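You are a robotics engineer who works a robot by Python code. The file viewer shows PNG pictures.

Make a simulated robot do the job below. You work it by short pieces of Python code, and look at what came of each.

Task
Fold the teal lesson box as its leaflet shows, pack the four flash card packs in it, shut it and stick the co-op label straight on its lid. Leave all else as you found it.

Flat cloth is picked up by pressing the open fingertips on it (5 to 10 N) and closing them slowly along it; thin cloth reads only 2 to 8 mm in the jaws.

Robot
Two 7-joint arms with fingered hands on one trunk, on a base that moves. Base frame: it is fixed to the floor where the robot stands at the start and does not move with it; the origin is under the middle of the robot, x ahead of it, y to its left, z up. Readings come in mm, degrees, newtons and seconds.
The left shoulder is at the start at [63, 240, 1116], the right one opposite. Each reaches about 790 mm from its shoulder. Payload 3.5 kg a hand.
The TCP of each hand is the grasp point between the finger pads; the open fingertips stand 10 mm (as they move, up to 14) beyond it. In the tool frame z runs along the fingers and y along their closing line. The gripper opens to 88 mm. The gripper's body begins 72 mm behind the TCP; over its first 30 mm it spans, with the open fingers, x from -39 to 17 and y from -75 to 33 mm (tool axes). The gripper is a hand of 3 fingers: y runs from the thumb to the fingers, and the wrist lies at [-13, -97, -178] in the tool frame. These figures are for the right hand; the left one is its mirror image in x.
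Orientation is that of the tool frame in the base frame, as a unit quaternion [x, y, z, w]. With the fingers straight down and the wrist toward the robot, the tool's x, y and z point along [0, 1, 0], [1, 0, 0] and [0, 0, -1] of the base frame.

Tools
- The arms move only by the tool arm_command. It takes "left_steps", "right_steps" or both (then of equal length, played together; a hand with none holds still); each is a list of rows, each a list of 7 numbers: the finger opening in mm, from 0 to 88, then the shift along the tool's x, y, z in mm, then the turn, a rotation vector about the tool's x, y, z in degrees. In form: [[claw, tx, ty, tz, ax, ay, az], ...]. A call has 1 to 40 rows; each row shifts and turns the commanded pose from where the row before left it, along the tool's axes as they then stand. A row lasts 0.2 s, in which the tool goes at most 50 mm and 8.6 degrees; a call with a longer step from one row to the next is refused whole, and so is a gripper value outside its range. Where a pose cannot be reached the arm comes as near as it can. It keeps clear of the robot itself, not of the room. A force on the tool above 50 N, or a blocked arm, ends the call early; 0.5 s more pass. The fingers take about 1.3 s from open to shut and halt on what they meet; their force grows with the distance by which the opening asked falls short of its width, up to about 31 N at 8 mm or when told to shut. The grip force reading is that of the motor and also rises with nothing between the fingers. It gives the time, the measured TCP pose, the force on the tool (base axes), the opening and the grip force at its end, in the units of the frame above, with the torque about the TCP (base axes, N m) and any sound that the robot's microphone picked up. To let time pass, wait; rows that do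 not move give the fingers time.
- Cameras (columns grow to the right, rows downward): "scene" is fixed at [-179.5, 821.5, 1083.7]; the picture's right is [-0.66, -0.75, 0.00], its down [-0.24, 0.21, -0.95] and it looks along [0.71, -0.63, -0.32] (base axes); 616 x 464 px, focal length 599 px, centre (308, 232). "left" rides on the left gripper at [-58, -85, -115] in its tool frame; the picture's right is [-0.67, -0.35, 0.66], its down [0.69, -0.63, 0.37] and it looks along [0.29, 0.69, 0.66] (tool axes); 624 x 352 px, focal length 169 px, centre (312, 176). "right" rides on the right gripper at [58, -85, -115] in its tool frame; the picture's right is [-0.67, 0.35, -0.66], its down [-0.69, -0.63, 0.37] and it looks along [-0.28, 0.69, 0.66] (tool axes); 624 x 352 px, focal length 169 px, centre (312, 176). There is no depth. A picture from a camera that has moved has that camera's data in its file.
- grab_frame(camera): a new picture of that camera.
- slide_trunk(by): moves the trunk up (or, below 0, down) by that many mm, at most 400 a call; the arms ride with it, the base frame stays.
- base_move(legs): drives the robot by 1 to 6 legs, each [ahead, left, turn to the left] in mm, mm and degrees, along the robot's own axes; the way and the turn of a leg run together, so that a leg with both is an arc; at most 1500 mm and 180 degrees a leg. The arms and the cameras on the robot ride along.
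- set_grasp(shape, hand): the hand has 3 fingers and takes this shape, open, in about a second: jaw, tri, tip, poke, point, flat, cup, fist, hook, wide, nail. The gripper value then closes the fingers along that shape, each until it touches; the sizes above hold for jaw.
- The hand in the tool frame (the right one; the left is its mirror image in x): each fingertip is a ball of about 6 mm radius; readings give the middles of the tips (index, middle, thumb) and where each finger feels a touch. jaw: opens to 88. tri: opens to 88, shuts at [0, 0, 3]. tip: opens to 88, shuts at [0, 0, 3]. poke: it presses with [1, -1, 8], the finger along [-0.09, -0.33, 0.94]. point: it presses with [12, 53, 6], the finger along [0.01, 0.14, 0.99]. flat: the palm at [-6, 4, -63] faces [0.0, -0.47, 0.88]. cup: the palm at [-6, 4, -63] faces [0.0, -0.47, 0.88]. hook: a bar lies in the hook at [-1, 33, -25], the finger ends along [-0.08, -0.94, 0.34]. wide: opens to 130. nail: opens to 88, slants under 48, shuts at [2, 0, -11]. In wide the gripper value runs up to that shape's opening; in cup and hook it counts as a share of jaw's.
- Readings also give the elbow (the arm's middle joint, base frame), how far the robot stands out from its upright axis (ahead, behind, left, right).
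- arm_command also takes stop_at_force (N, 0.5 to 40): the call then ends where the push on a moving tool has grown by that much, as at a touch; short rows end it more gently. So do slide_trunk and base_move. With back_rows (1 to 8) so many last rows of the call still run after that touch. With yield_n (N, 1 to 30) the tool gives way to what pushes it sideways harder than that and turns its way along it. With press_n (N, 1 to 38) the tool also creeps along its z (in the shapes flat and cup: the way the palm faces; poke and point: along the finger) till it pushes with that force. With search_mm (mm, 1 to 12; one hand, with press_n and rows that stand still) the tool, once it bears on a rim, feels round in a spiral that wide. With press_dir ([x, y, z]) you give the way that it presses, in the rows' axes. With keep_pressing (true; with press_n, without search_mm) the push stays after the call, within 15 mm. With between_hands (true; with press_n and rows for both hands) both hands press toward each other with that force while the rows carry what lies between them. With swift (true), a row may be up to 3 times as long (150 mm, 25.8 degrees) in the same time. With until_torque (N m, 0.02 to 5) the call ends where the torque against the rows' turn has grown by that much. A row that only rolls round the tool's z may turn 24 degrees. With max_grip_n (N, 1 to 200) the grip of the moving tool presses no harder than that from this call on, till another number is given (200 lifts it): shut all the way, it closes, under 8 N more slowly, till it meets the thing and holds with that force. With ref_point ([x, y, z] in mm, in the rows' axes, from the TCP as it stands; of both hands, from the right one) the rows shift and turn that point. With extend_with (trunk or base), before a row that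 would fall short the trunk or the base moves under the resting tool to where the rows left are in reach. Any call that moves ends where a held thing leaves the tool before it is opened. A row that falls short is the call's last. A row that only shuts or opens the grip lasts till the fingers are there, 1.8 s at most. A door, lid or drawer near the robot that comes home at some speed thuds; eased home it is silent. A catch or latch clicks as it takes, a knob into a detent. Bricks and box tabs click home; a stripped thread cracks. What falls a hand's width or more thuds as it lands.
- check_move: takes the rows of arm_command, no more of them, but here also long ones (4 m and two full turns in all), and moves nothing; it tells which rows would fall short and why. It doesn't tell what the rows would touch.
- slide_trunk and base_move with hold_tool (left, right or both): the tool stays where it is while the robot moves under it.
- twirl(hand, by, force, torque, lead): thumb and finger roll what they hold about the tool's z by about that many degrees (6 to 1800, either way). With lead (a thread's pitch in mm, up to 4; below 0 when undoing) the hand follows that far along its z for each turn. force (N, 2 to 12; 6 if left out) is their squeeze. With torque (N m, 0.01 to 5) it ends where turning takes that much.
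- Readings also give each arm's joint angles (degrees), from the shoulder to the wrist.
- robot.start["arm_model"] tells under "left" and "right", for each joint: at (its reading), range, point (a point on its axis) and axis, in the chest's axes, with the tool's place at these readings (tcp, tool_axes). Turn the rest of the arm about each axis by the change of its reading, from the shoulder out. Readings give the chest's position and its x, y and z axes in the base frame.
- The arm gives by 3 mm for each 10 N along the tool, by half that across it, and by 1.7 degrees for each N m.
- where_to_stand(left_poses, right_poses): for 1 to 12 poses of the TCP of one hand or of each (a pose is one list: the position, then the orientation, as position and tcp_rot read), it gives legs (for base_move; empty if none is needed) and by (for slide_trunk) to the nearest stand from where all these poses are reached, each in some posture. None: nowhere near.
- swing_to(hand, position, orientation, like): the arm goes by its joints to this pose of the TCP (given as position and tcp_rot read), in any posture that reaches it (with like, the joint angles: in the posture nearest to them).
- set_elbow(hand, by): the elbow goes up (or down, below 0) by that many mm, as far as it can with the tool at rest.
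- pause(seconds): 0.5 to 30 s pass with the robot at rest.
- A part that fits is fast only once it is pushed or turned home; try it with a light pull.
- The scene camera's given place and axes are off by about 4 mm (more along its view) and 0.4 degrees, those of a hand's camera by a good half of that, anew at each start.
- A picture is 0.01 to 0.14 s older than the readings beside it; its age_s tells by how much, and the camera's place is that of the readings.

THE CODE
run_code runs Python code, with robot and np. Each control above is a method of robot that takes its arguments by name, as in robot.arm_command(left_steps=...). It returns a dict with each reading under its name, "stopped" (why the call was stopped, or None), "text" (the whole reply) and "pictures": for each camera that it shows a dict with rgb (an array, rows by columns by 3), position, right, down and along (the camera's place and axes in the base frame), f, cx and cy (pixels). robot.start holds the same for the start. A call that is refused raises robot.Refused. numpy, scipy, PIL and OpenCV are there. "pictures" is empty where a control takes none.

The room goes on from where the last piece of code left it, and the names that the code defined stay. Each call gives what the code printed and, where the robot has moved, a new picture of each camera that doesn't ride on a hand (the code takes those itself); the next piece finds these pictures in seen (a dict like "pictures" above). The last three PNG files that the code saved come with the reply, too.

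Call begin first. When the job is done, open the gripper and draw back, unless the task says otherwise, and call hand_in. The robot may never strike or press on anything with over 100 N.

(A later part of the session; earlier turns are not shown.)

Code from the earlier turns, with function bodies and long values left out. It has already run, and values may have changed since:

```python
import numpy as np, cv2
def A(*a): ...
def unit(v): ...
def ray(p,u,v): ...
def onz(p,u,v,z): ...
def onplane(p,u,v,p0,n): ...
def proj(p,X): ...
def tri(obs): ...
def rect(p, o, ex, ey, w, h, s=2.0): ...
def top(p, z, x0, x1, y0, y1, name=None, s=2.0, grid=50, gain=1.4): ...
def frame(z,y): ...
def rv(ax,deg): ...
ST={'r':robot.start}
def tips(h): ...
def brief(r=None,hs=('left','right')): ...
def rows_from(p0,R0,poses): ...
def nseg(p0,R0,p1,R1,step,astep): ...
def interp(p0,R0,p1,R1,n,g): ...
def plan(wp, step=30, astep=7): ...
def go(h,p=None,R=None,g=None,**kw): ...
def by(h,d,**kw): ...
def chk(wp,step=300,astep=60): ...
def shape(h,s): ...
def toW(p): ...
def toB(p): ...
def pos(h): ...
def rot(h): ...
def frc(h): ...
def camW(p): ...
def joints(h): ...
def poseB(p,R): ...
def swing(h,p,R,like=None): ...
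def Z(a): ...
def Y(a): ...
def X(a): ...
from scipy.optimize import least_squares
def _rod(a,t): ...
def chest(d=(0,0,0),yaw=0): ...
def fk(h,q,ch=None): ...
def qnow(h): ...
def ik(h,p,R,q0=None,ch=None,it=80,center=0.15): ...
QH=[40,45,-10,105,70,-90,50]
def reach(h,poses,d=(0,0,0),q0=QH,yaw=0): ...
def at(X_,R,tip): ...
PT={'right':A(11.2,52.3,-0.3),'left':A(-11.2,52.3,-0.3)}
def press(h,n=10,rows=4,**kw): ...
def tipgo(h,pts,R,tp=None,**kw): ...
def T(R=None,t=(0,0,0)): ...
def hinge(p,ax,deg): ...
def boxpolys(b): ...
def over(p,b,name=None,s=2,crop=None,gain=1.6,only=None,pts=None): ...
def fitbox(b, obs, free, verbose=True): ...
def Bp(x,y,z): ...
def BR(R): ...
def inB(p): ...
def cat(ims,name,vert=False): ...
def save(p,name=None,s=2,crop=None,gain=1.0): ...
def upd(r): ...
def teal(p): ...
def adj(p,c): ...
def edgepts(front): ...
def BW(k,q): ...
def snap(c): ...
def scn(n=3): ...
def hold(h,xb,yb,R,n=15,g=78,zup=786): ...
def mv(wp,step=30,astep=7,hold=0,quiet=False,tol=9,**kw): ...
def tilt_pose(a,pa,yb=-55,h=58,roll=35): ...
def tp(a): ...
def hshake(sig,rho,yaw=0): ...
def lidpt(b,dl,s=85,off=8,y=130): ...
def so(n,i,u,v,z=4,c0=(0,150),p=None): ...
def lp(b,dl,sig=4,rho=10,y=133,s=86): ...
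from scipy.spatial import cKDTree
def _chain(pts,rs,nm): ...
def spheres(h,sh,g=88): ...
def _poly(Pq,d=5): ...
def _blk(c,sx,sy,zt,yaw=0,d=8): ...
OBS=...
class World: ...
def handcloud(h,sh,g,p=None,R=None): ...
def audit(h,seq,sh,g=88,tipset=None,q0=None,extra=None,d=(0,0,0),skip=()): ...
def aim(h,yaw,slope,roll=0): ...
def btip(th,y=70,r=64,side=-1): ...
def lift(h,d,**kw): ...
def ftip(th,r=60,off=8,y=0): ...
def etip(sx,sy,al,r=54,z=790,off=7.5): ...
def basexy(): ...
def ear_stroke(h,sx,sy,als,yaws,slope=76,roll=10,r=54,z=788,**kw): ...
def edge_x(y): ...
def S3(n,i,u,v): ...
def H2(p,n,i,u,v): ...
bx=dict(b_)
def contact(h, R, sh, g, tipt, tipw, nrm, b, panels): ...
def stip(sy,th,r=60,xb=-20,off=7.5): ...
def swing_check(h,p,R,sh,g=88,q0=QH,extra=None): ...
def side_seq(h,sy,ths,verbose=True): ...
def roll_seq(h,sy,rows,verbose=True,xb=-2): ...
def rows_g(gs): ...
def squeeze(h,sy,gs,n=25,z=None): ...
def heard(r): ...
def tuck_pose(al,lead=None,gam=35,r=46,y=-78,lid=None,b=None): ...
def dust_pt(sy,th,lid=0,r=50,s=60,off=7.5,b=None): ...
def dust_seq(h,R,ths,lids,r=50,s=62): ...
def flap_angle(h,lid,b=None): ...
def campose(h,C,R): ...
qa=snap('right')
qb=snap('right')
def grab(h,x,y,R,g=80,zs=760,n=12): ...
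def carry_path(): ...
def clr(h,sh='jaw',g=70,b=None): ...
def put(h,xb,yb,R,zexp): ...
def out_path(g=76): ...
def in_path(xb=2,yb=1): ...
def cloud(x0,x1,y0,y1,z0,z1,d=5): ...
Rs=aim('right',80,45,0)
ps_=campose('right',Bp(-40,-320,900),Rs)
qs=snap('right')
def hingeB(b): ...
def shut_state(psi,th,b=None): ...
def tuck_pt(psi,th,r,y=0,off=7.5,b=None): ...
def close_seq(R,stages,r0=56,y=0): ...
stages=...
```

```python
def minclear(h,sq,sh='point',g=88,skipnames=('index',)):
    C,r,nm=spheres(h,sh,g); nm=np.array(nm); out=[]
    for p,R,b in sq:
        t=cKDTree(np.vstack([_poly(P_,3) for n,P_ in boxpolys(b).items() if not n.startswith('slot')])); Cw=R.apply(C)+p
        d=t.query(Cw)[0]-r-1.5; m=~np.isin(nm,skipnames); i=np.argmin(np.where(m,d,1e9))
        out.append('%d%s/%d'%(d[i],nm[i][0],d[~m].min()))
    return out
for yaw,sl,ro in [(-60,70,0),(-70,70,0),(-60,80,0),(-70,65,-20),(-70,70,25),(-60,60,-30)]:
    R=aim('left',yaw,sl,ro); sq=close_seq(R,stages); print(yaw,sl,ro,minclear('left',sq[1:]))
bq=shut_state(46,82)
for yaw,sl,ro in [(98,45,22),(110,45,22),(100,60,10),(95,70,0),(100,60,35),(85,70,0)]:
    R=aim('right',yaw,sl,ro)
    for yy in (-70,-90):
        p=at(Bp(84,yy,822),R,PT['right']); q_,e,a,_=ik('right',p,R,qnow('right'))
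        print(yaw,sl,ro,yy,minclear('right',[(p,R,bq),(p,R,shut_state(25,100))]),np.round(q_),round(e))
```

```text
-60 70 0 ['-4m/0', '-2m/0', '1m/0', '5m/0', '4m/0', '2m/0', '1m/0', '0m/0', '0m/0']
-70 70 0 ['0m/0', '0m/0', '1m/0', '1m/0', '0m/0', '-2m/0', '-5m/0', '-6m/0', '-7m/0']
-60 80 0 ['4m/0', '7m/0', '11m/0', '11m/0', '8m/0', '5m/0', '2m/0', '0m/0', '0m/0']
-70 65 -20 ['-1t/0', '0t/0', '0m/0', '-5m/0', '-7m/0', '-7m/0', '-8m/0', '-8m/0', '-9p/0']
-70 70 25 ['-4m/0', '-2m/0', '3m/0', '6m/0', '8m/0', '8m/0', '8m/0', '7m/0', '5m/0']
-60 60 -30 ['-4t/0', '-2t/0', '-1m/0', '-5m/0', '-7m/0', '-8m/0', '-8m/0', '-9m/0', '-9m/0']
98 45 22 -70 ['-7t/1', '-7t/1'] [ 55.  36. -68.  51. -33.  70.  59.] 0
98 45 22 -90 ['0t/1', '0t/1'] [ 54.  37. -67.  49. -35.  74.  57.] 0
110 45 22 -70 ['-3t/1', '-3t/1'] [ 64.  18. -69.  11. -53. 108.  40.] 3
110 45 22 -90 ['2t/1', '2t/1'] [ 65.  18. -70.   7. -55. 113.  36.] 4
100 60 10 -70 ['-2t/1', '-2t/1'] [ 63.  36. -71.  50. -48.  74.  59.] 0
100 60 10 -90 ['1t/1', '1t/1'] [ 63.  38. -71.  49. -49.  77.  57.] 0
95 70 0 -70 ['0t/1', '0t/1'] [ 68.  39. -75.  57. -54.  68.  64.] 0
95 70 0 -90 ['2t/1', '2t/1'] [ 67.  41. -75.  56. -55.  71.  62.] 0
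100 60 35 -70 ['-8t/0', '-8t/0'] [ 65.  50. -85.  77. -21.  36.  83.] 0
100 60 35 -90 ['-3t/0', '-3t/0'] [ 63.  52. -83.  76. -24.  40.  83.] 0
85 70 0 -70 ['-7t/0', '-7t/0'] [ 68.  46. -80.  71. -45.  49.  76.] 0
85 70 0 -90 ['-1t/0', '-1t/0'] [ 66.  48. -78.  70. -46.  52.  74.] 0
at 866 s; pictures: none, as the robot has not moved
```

```python
LC=aim('left',-62,80,15); sq=close_seq(LC,stages,y=-20)
print(minclear('left',sq)); audit('left',sq,'point',88,q0=qnow('left'))
preC=[(A(-30,200,1070),LC)]
chk({'left':preC+[(s[0],s[1]) for s in sq]})
```

```text
['22m/22', '3m/0', '6m/0', '11m/0', '13m/0', '13m/0', '11m/0', '9m/0', '8m/0', '7m/0']
[ -13   49 1030] q [ 148   50 -144  125  161   12  -28] err 1 1 elbz 1401 (24.0, 'middle', 'tuck')
[ -24   48 1011] q [ 146   49 -144  128  161   18  -32] err 1 1 elbz 1393 (2.0, 'index', 'tuck')
[-45  48 998] q [ 144   48 -144  133  161   25  -36] err 2 1 elbz 1390 (2.0, 'index', 'tuck')
[-78  46 974] q [ 143   45 -144  139  161   36  -41] err 1 0 elbz 1384 (2.0, 'index', 'tuck')
[-108   45  944] q [ 138   39 -144  141  157   44  -41] err 8 2 elbz 1365 (2.0, 'index', 'tuck')
[-126   45  912] q [ 132   34 -144  141  153   53  -43] err 13 2 elbz 1335 (2.0, 'index', 'tuck')
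[-130   45  887] q [ 126   31 -144  141  150   62  -47] err 8 1 elbz 1305 (2.0, 'index', 'tuck')
[-130   45  868] q [ 122   30 -144  141  148   68  -51] err 0 0 elbz 1284 (2.0, 'index', 'tuck')
[-131   45  855] q [ 102   47 -126  140  158   64  -81] err 0 0 elbz 1205 (2.0, 'index', 'tuck')
[-133   45  837] q [  95   48 -123  139  157   65  -86] err 0 0 elbz 1174 (2.0, 'index', 'tuck')
every row is in reach
left fingertips at the last pose, as now bent (base frame): [[362.0, 371.0, 840.0], [371.0, 382.0, 839.0], [289.0, 432.0, 825.0]]
at 866 s; pictures: scene
```

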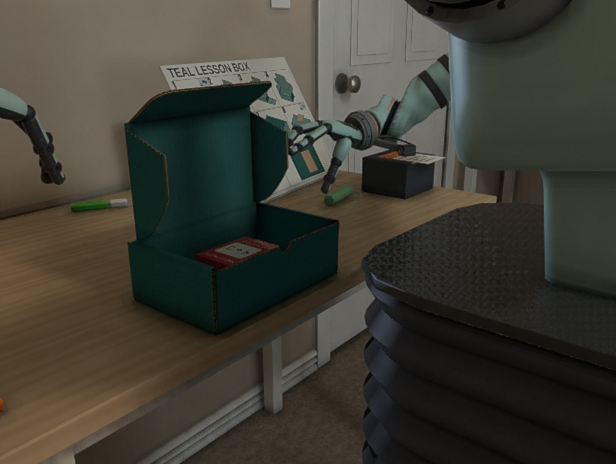

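```python
upd(robot.base_move(legs=[[-35,0,0]])); print(basexy())
go('left',A(-60,260,1020),LC,g=88,quiet=True); shape('left','point')
upd(robot.set_elbow(hand='left',by=-130)); print(qnow('left'),ST['r']['left_elbow'])
RHd=aim('right',98,60,3); ph=at(Bp(84.5,-88,824),RHd,PT['right'])
print(minclear('right',[(ph,RHd,bq)]))
chk({'left':preC+[(s[0],s[1]) for s in sq]})
chk({'right':[(ph+A(15,-60,20),RHd),(ph+A(15,0,0),RHd),(ph,RHd)]})
print(ik('right',ph+A(15,0,0),RHd,qnow('right'))[:2], ST['r']['chest position'])
```

```text
(array([-497.2,   -1. ]), 0.0)
[ 26.   87.   -8.4 123.7 114.5 -60.6  12.6] [33.6, 851.2, 1136.8]
['2t/1']
every row is in reach
left fingertips at the last pose, as now bent (base frame): [[360.0, 364.0, 844.0], [320.0, 422.0, 881.0], [334.0, 381.0, 863.0]]
right hand would fall short: row 1, 2, 3 (row 1: the arm is stretched; short by 14.0 mm and 3.0 degrees; the last pose is in reach with the trunk moved by -100.0 mm; with extend_with the robot looks for a place from which the rows are in reach)
right fingertips at the last pose, as now bent (base frame): [[537.0, 323.0, 822.0], [551.0, 328.0, 820.0], [564.0, 241.0, 773.0]]
(array([ 73.1,  18. , -77.4,   5. , -52.3, 104. ,  32.6]), 13.496198606835176) [-11.7, 306.9, 1148.9]
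at 872 s; pictures: scene
```

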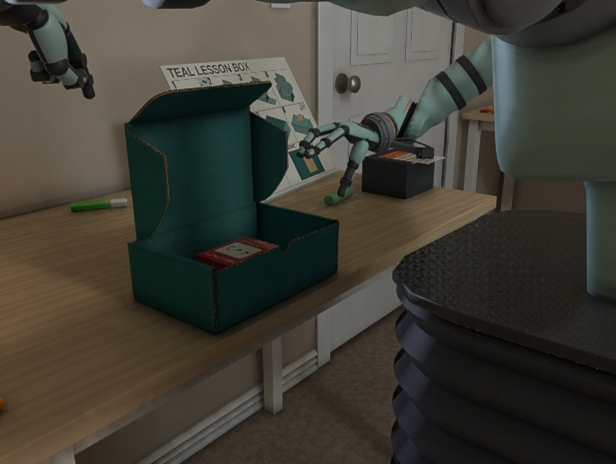

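```python
r=upd(robot.slide_trunk(by=-70,hold_tool='both')); print(ST['r']['chest position'], ST['r'].get('stopped')); brief()
chk({'left':preC+[(s[0],s[1]) for s in sq]})
audit('left',sq,'point',88,q0=qnow('left'))
chk({'right':[(ph+A(12,-50,20),RHd),(ph+A(12,0,0),RHd),(ph,RHd)]})
print(ik('right',ph+A(12,0,0),RHd,qnow('right'))[:2])
```

```text
[14.4, 310.2, 1078.0] None
   cut short : leg 1
   heard : click, click
L p [ -57.5  256.6 1021. ] z [0.08, -0.15, -0.99] y [0.7, -0.7, 0.17] F [1.1 0.4 0.3] w 0.0 g 0.1
R p [ -17.4 -166.3  879.7] z [0.12, 0.7, -0.7] y [0.12, 0.69, 0.71] F [-0.   0.5 -0.6] w 83.3 g 0.2
left hand would fall short: row 8, 9, 10, 11 (row 8: joint 1, 2, 4 at its end (1 is at the shoulder); short by 17.0 mm and 0.0 degrees; the last pose is in reach with the trunk moved by 50.0 mm; with extend_with the robot looks for a place from which the rows are in reach)
left fingertips at the last pose, as now bent (base frame): [[360.0, 363.0, 845.0], [320.0, 420.0, 882.0], [334.0, 380.0, 864.0]]
[ -13   49 1030] q [ 92  65 -52 122  99 -74  60] err 0 0 elbz 1120 (24.0, 'middle', 'tuck')
[ -24   48 1011] q [ 91  66 -55 126  95 -72  63] err 0 0 elbz 1116 (2.0, 'index', 'tuck')
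[-45  48 998] q [ 90  67 -55 131  92 -72  67] err 0 0 elbz 1114 (2.0, 'index', 'tuck')
[-78  46 974] q [ 87  67 -56 139  85 -73  75] err 0 0 elbz 1102 (2.0, 'index', 'tuck')
[-108   45  944] q [  48   11  -12  141  111 -161   88] err 7 2 elbz 840 (2.0, 'index', 'tuck')
[-126   45  912] q [  40    5  -13  141  104 -161   80] err 16 4 elbz 812 (2.0, 'index', 'tuck')
[-130   45  887] q [  29  -17   -8  141   97 -161   65] err 48 16 elbz 800 (2.0, 'index', 'tuck')
[-130   45  868] q [  23  -20   -8  141   80 -161   46] err 12 4 elbz 797 (2.0, 'index', 'tuck')
[-131   45  855] q [  20  -20   -9  141   72 -153   36] err 9 4 elbz 793 (2.0, 'index', 'tuck')
[-133   45  837] q [  14  -20  -11  141   63 -141   24] err 8 3 elbz 790 (2.0, 'index', 'tuck')
every row is in reach
right fingertips at the last pose, as now bent (base frame): [[538.0, 323.0, 821.0], [551.0, 329.0, 819.0], [565.0, 241.0, 772.0]]
(array([ 75.1,  43.2, -70. ,  52.4, -50.3,  81.4,  58.5]), 1.4281732235759946e-13)
at 874 s; pictures: scene
```

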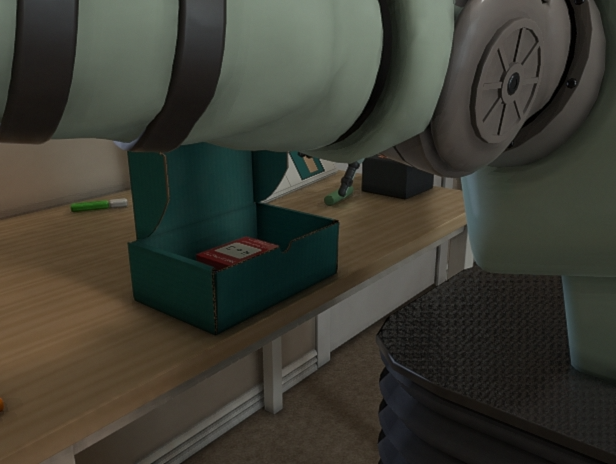

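```python
for k in ('cut short','heard'): ST['r'].pop(k,None)
r=upd(robot.slide_trunk(by=70,hold_tool='both'))
r=upd(robot.base_move(legs=[[0,0,11]],hold_tool='both')); print(basexy(),ST['r']['chest position'], ST['r'].get('stopped')); brief()
chk({'left':preC+[(s[0],s[1]) for s in sq]})
audit('left',sq,'point',88,q0=qnow('left'))
chk({'right':[(ph+A(12,-50,20),RHd),(ph+A(12,0,0),RHd),(ph,RHd)]})
print(ik('right',ph+A(12,0,0),RHd,qnow('right'))[:2])
```

```text
(array([-494.9,   -7.3]), 11.0) [-13.1, 309.0, 1148.0] None
L p [ -55.2  254.9 1019.1] z [0.08, -0.15, -0.98] y [0.7, -0.7, 0.17] F [-0.1 -0.5 -0.1] w 0.0 g 0.1
R p [ -18.1 -168.3  880. ] z [0.12, 0.7, -0.71] y [0.12, 0.7, 0.71] F [0.4 0.9 0.6] w 83.3 g 0.0
every row is in reach
left fingertips at the last pose, as now bent (base frame): [[359.0, 363.0, 847.0], [319.0, 421.0, 884.0], [333.0, 380.0, 866.0]]
[ -13   49 1030] q [ 81  42 -55 108  88 -71  47] err 0 0 elbz 1124 (24.0, 'middle', 'tuck')
[ -24   48 1011] q [ 80  43 -58 111  84 -68  49] err 0 0 elbz 1117 (2.0, 'index', 'tuck')
[-45  48 998] q [ 78  45 -59 116  81 -68  53] err 0 0 elbz 1112 (2.0, 'index', 'tuck')
[-78  46 974] q [ 74  45 -60 123  74 -69  59] err 0 0 elbz 1094 (2.0, 'index', 'tuck')
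[-108   45  944] q [ 67  44 -61 128  67 -73  63] err 0 0 elbz 1060 (2.0, 'index', 'tuck')
[-126   45  912] q [ 59  42 -60 130  61 -75  62] err 0 0 elbz 1020 (2.0, 'index', 'tuck')
[-130   45  887] q [ 53  40 -59 129  58 -75  58] err 0 0 elbz 991 (2.0, 'index', 'tuck')
[-130   45  868] q [ 49  38 -58 127  55 -74  54] err 0 0 elbz 972 (2.0, 'index', 'tuck')
[-131   45  855] q [ 46  37 -58 126  53 -73  52] err 0 0 elbz 959 (2.0, 'index', 'tuck')
[-133   45  837] q [ 42  36 -57 125  51 -72  49] err 0 0 elbz 944 (2.0, 'index', 'tuck')
every row is in reach
right fingertips at the last pose, as now bent (base frame): [[538.0, 324.0, 821.0], [552.0, 330.0, 819.0], [565.0, 242.0, 772.0]]
(array([ 59.9,  45.2, -67.3,  42.4, -48.7,  84.8,  46.8]), 1.4836567898030567e-13)
at 878 s; pictures: scene
```

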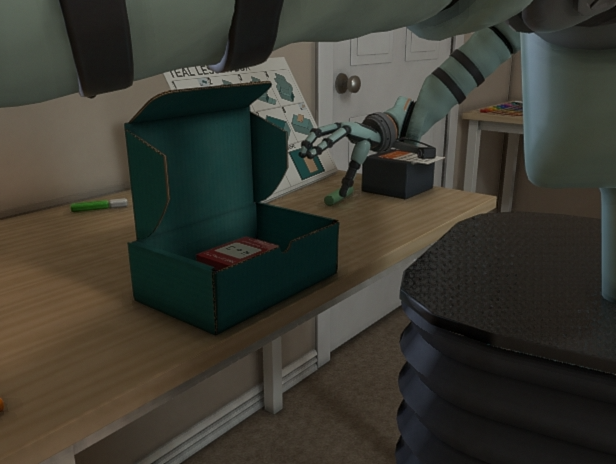

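```python
go('left',preC[0][0],LC,quiet=True)
go('left',sq[0][0]+A(0,0,15),LC,quiet=True); go('left',sq[0][0],LC,hold=1,quiet=True)
for i in (1,2,3,4):
    go('left',sq[i][0],LC,step=7,hold=1)
    if i in (2,4):
        q=snap('right'); over(q,sq[i][2],'a.png' if i==2 else 'b.png',3,crop=(80,40,460,300),gain=1.5)
```

```text
L p [ -25.3   48.3 1010.9] z [0.09, -0.15, -0.98] y [0.7, -0.69, 0.17] F [ 0.2 -0.4  0.1] w 0.0 g 0.0
   left_touch : [[-12.7, 53.0, 4.2], None, None]
L p [-44.5  47.3 997.4] z [0.09, -0.15, -0.98] y [0.7, -0.69, 0.17] F [ 0.8 -0.5  1.1] w 0.0 g 0.1
   left_touch : [[-10.7, 50.5, 5.6], None, None]
L p [-77.6  44.6 973.1] z [0.09, -0.15, -0.99] y [0.7, -0.7, 0.16] F [0.8 0.4 1.6] w 80.9 g 0.1
   left_touch : [[-9.3, 56.4, 3.5], None, None]
L p [-106.8   48.3  943.3] z [0.09, -0.15, -0.98] y [0.69, -0.7, 0.17] F [-0.5 -1.1  2.4] w 0.0 g 0.0
   off left [ 0.7  3.  -0.2] 0.4
at 889 s; pictures: scene, a.png, b.png
```

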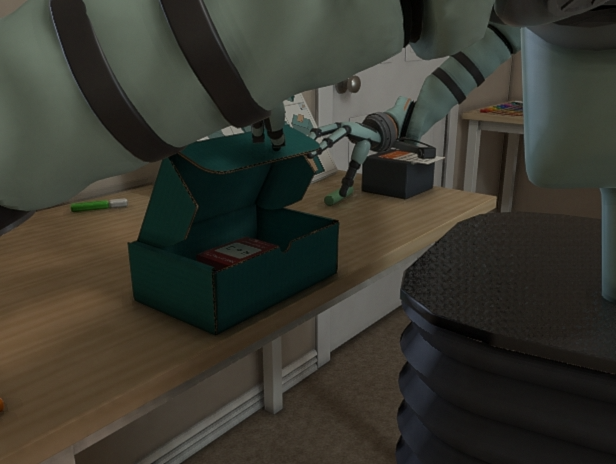

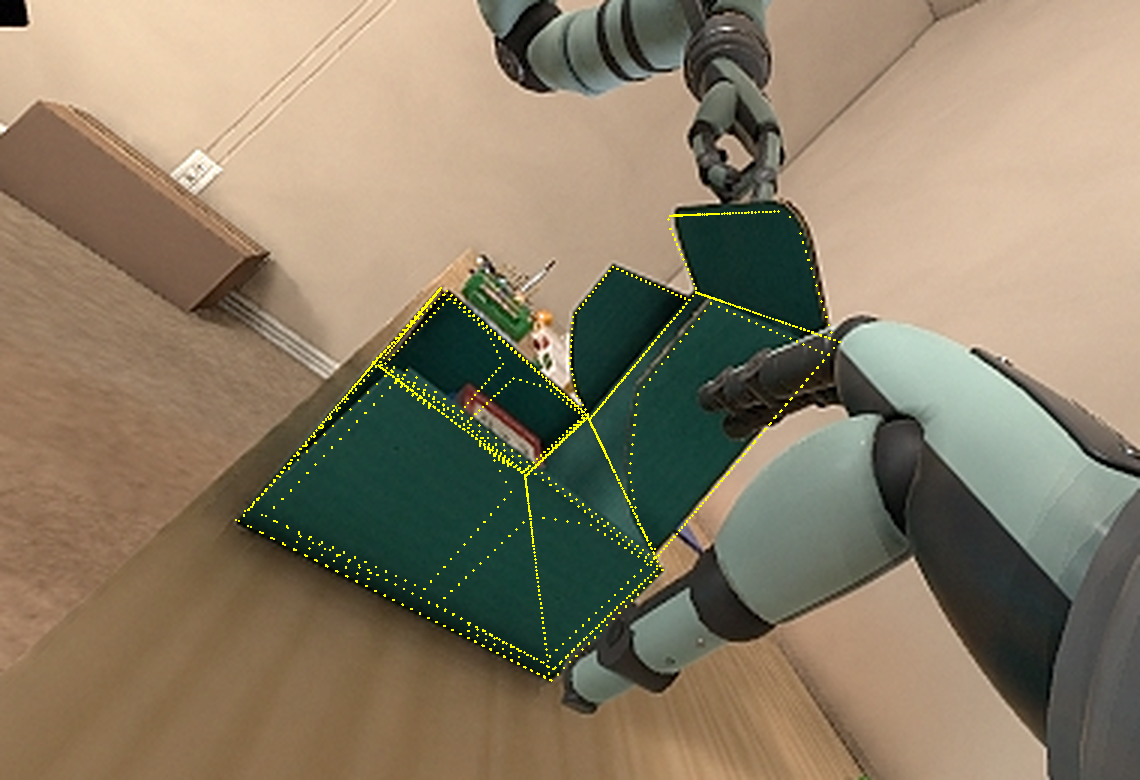

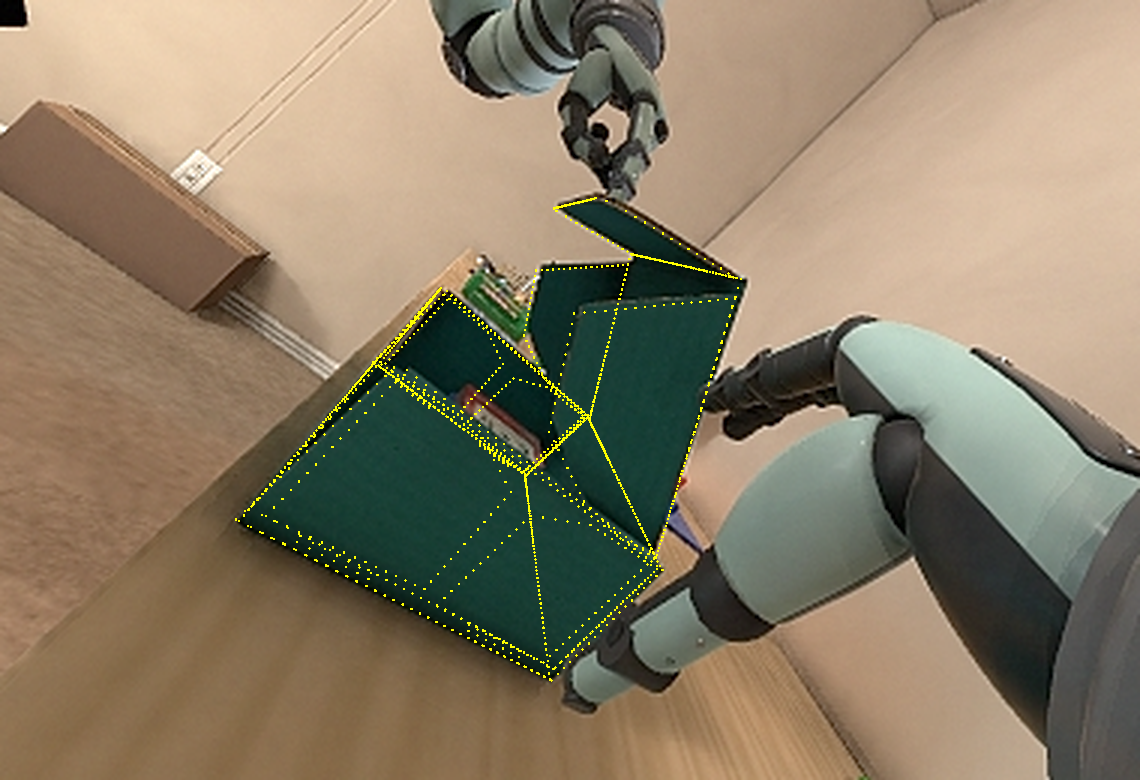

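```python
go('left',sq[5][0],LC,step=6,hold=1)
q=snap('right'); over(q,sq[5][2],'a.png',3,crop=(80,40,460,300),gain=1.5)
go('right',ph+A(5,-55,35),RHd,quiet=True); shape('right','point')
go('right',ph+A(14,0,0),RHd,step=12,hold=2); print(inB(tips('right')))
go('right',ph+A(-3,0,0),RHd,step=2,stop_at_force=1.2); print(inB(tips('right')))
q=snap('right'); over(q,sq[5][2],'b.png',3,crop=(20,20,400,300),gain=1.5)
```

```text
left_touch : [[-9.2, 56.3, 4.9], None, None]
L p [-127.2   43.6  913.8] z [0.09, -0.15, -0.98] y [0.69, -0.7, 0.17] F [-0.2 -0.5  1.6] w 0.0 g 0.0
   off left [-1.6 -1.2  1.7] 0.4
   left_touch : [[-8.8, 57.5, 3.5], None, None]
R p [  93.7 -103.5  798.6] z [-0.09, 0.49, -0.87] y [-0.1, 0.86, 0.5] F [-0.8 -0.1  0.2] w 0.0 g 0.0
   off right [3.  1.9 1.3] 0.2
[[ 101.9  -88.7  821.5]
 [ 127.4 -158.5  837.5]
 [ 101.3 -121.   832. ]]
   left_touch : [[-8.0, 57.0, 3.6], None, None]
   right_touch : [None, None, [19.4, 29.5, -20.9]]
R p [  74.8 -104.4  796. ] z [-0.09, 0.49, -0.87] y [-0.1, 0.86, 0.5] F [ 0.2 -0.4 -0.4] w 0.0 g 0.0
[[  82.9  -89.   818.9]
 [ 108.4 -158.8  834.9]
 [  82.3 -121.3  829.3]]
at 899 s; pictures: scene, a.png, b.png
```

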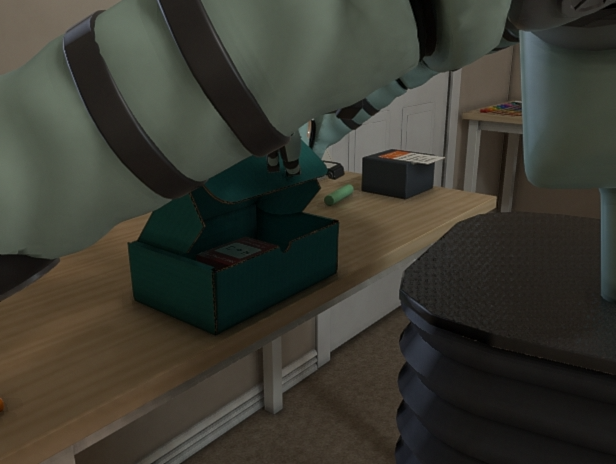

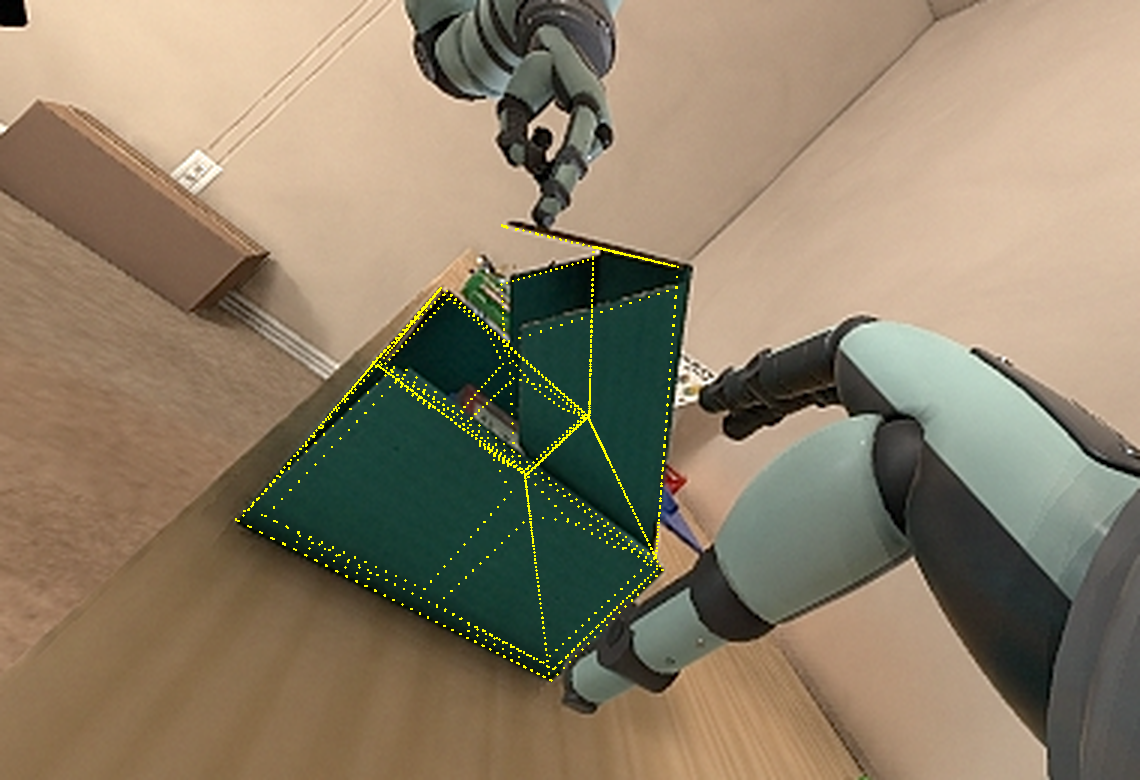

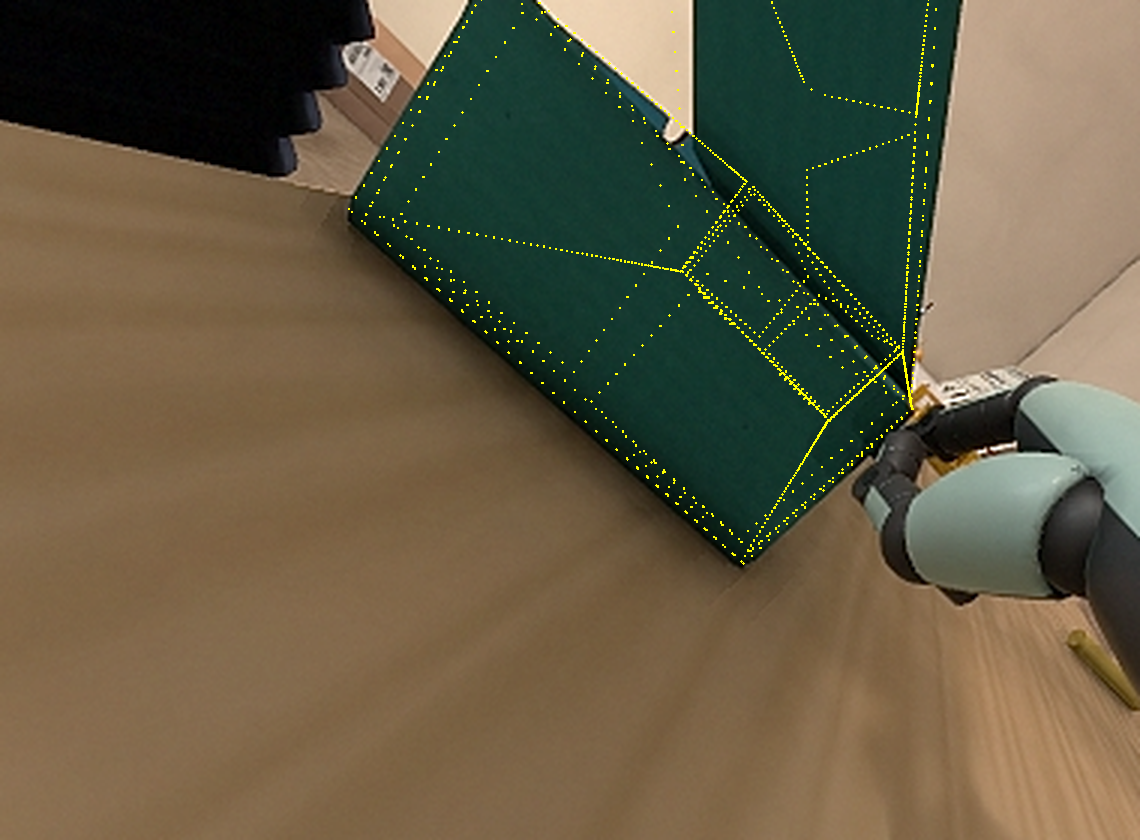

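```python
for i in (6,7):
    go('left',sq[i][0],LC,step=4,hold=2); print(inB(tips('left'))[0], frc('right'))
q=snap('right'); over(q,sq[7][2],'b.png',5,crop=(140,0,340,160),gain=1.5,only=['tuck','f','lid'])
q=snap('left'); over(q,sq[7][2],'c.png',2,gain=1.8,only=['tuck','f','lid'])
p=scn(); over(p,sq[7][2],'a.png',5,crop=(120,150,350,340),gain=2,only=['tuck','f','lid'])
```

```text
left_touch : [[-9.4, 57.9, 4.0], None, None]
L p [-131.    44.3  887.2] z [0.09, -0.15, -0.99] y [0.7, -0.69, 0.16] F [-1.1 -1.5  1.6] w 0.0 g 0.1
[-75.5 -20.5 896.6] [-0.5  0.9  0.3]
   left_touch : [[-8.5, 58.3, 4.2], None, None]
   right_touch : [None, None, [20.2, 29.4, -21.3]]
L p [-130.7   43.5  866.5] z [0.09, -0.15, -0.98] y [0.7, -0.69, 0.17] F [-2.6 -0.1  2.2] w 80.5 g 0.0
[-74.9 -20.8 875.6] [ 0.5 -0.5  0.3]
at 903 s; pictures: scene, b.png, c.png, a.png
```

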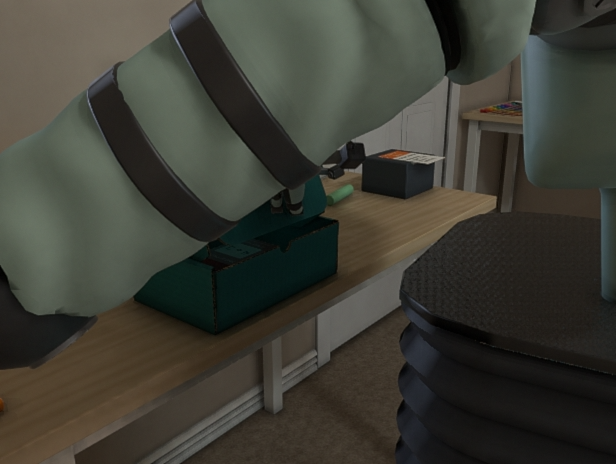

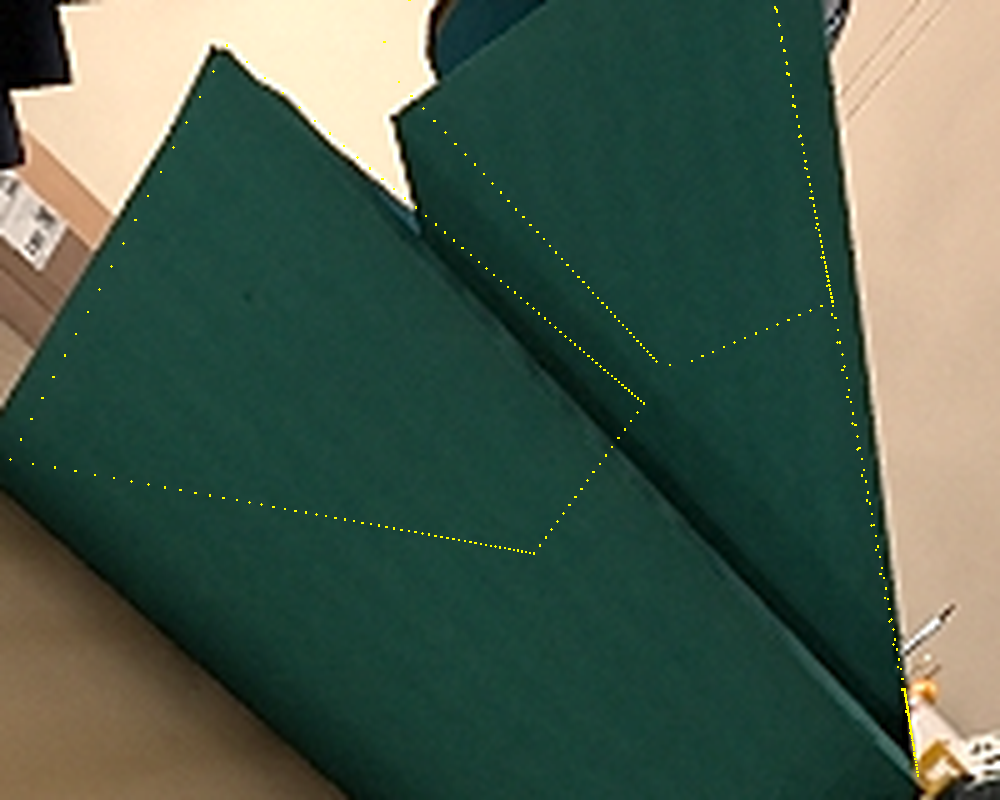

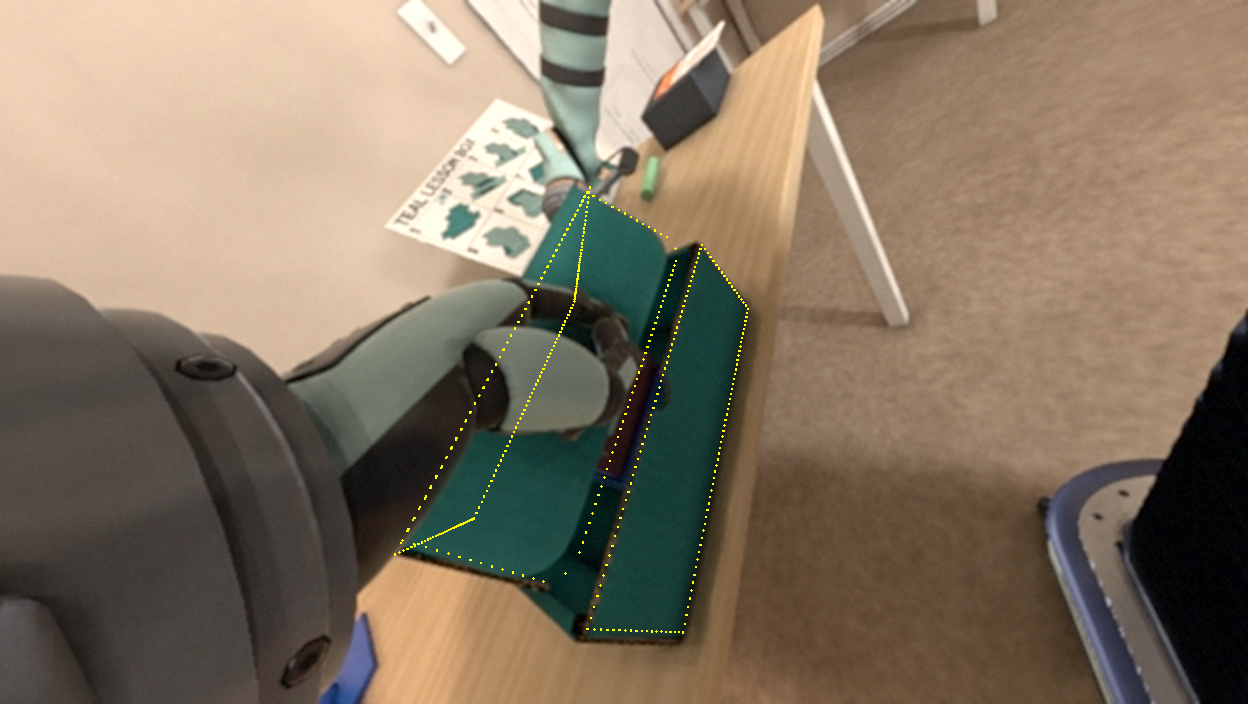

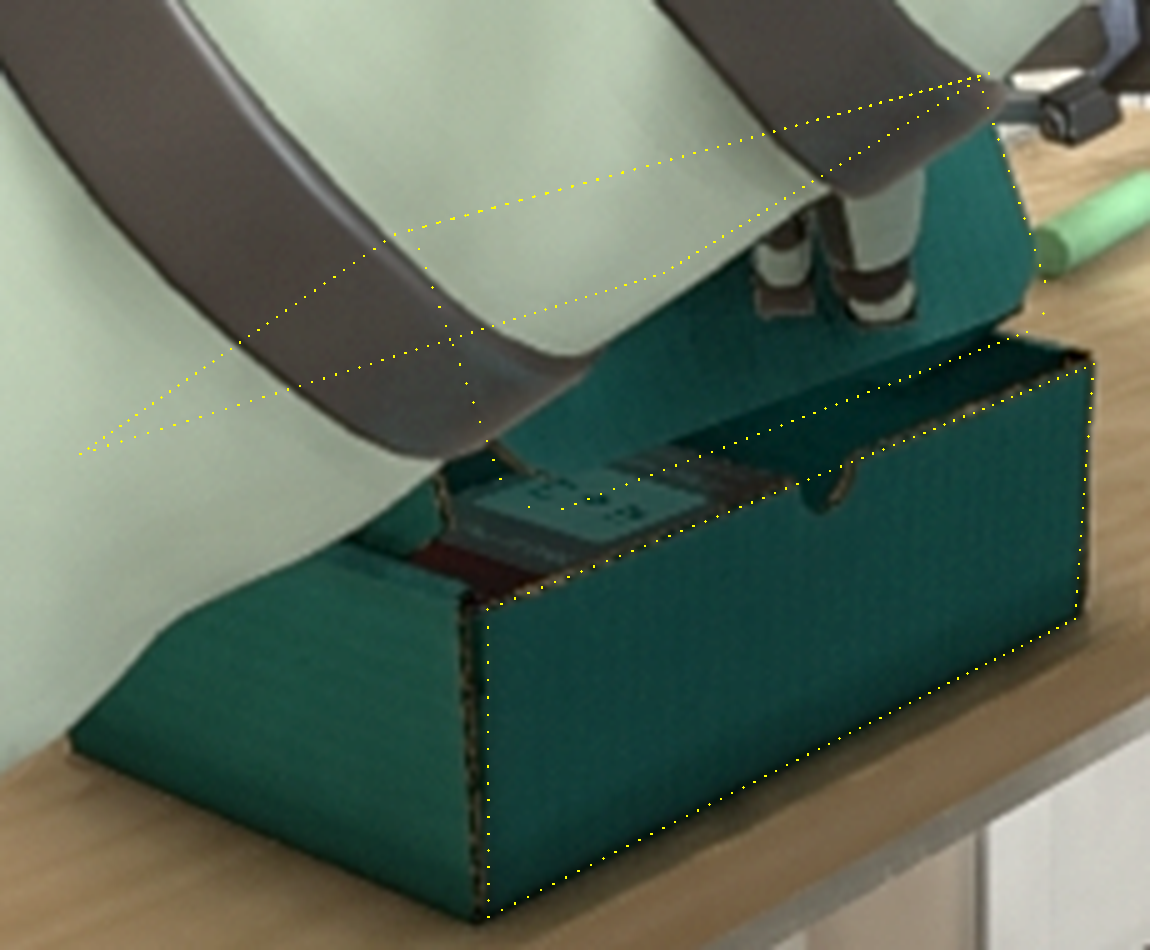

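```python
ql=q; 
def linefit(obs,free,b0,verbose=True):
    # obs: (pic, panel, i, j, u, v): pixel lies on the edge i-j
    def res(x):
        bb={**b0,**dict(zip(free,x))}; Pq=boxpolys(bb); out=[]
        for p,n,i,j,u,v in obs:
            o,d=ray(p,u,v); a,b=Pq[n][i],Pq[n][j]; m=unit(np.cross(d,b-a)); out.append((a-o)@m)
        return out
    o=least_squares(res,[b0[k] for k in free]); bb={**b0,**{k:round(float(v),1) for k,v in zip(free,o.x)}}
    if verbose: print({k:bb[k] for k in free},'psi',round(180-bb['b']-bb['lid'],1),'res mm',np.round(o.fun,1))
    return bb
obs=[(p,'tuck',4,5,120+600/5,150+465/5),(p,'tuck',4,5,120+980/5,150+330/5),(ql,'tuck',4,5,575/2,530/2),(ql,'tuck',4,5,660/2,285/2),(ql,'lid',2,3,400/2,545/2)]
bb=linefit(obs,['lid','tuck'],sq[7][2]); print(inB(boxpolys(bb)['tuck'][4]))
bb=linefit(obs,['lid','tuck','b'],sq[7][2]); print(inB(boxpolys(bb)['tuck'][4]))
```

```text
{'lid': 58.2, 'tuck': 108.9} psi 32.8 res mm [ 2.7  1.3 -0.8 -1.3 -2. ]
[-64.3  86.  851.1]
{'lid': 74.9, 'tuck': 79.3, 'b': 74.3} psi 30.8 res mm [ 0.7 -0.7  0.2 -0.2  0. ]
[-76.7  86.  859.2]
at 903 s; pictures: none, as the robot has not moved
```

```python
qr=snap('right')
def from_finger(psi,b=89):
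    t=inB(tips('left'))[0]; c=hingeB(b)+147*A(-np.cos(np.radians(psi)),0,np.sin(np.radians(psi))); v=t-c; L_=np.hypot(v[0],v[2])
    al=np.degrees(np.arctan2(v[2],-v[0]))-np.degrees(np.arcsin(7.5/L_)); return psi-al, np.sqrt(L_**2-7.5**2)
for b in (89,87):
  for psi in (33,34,35,36):
    th,r_=from_finger(psi,b); bb=shut_state(psi,th,b); Pq=boxpolys(bb); out=[]
    for pp,n,i,j,u,v in obs+[(qr,'lid',0,3,140+828/5,10/5)]:
        o,d=ray(pp,u,v); a,b_=Pq[n][i],Pq[n][j]; out.append((a-o)@unit(np.cross(d,b_-a)))
    print(b,psi,round(th,1),round(r_,1),inB(Pq['tuck'][4]),np.round(out,1))
```

```text
89 33 98.8 50.4 [-75.7  86.  855.6] [ 3.7  2.3  2.7  2.3 -2.5 -5.9]
89 34 99.4 53.0 [-74.8  86.  858. ] [ 1.2 -0.2  0.3 -0.1 -4.9 -3.8]
89 35 99.9 55.6 [-73.8  86.  860.3] [-1.3 -2.7 -2.2 -2.6 -7.3 -1.7]
89 36 100.5 58.2 [-72.8  86.  862.6] [-3.8 -5.2 -4.6 -5.  -9.8  0.4]
87 33 96.1 51.9 [-76.   86.  856.9] [ 2.7  1.3  1.8  1.4 -3.1 -4.5]
87 34 96.8 54.5 [-74.9  86.  859.2] [ 0.1 -1.3 -0.7 -1.1 -5.6 -2.3]
87 35 97.4 57.1 [-73.8  86.  861.5] [-2.4 -3.8 -3.2 -3.5 -8.  -0.2]
87 36 98.1 59.6 [-72.7  86.  863.8] [ -5.   -6.4  -5.6  -6.  -10.4   1.9]
at 903 s; pictures: none, as the robot has not moved
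```

```python
base_pt=tuck_pt(34,98.2,54,0,7.5,88); P7=pos('left').copy(); print(base_pt)
def tgo(psi,th,r=54,**kw):
    d=tuck_pt(psi,th,r,0,7.5,88)-base_pt; print('want tip',tuck_pt(psi,th,69,0,0,88))
    go('left',P7+Bp(*d)-Bp(0,0,0),LC,step=2.5,hold=2,**kw); print(inB(tips('left'))[0], frc('right'))
tgo(29,100); tgo(25,100)
bq=shut_state(25,100,88)
q=snap('right'); over(q,bq,'b.png',5,crop=(140,0,340,160),gain=1.5,only=['tuck','f','lid'])
q=snap('left'); save(q,'c.png',4,crop=(180,70,420,340),gain=2)
p=scn(); save(p,'a.png',5,crop=(120,150,350,340),gain=2)
```

```text
[-74.9   0.  875.3]
want tip [-73.8   0.  844.5]
   left_touch : [[-7.5, 57.1, 3.4], None, None]
   right_touch : [None, None, [20.0, 29.8, -20.2]]
L p [-129.5   42.   852.5] z [0.08, -0.14, -0.99] y [0.7, -0.7, 0.16] F [-1.9  0.1  1.2] w 80.5 g 0.1
   off left [ 2.3 -1.5  0.2] 0.4
[-73.9 -22.6 861.1] [ 0.7 -0.3  0.2]
want tip [-73.9   0.  833.9]
   left_touch : [[-9.3, 57.2, 5.1], None, None]
L p [-132.6   46.2  841.7] z [0.08, -0.16, -0.98] y [0.7, -0.69, 0.17] F [-1.1 -0.7  0.9] w 0.3 g 0.1
   off left [0.5 2.8 0.1] 0.5
[-78.6 -18.8 851.4] [-0.4 -0.7 -0.4]
at 907 s; pictures: scene, b.png, c.png, a.png
```

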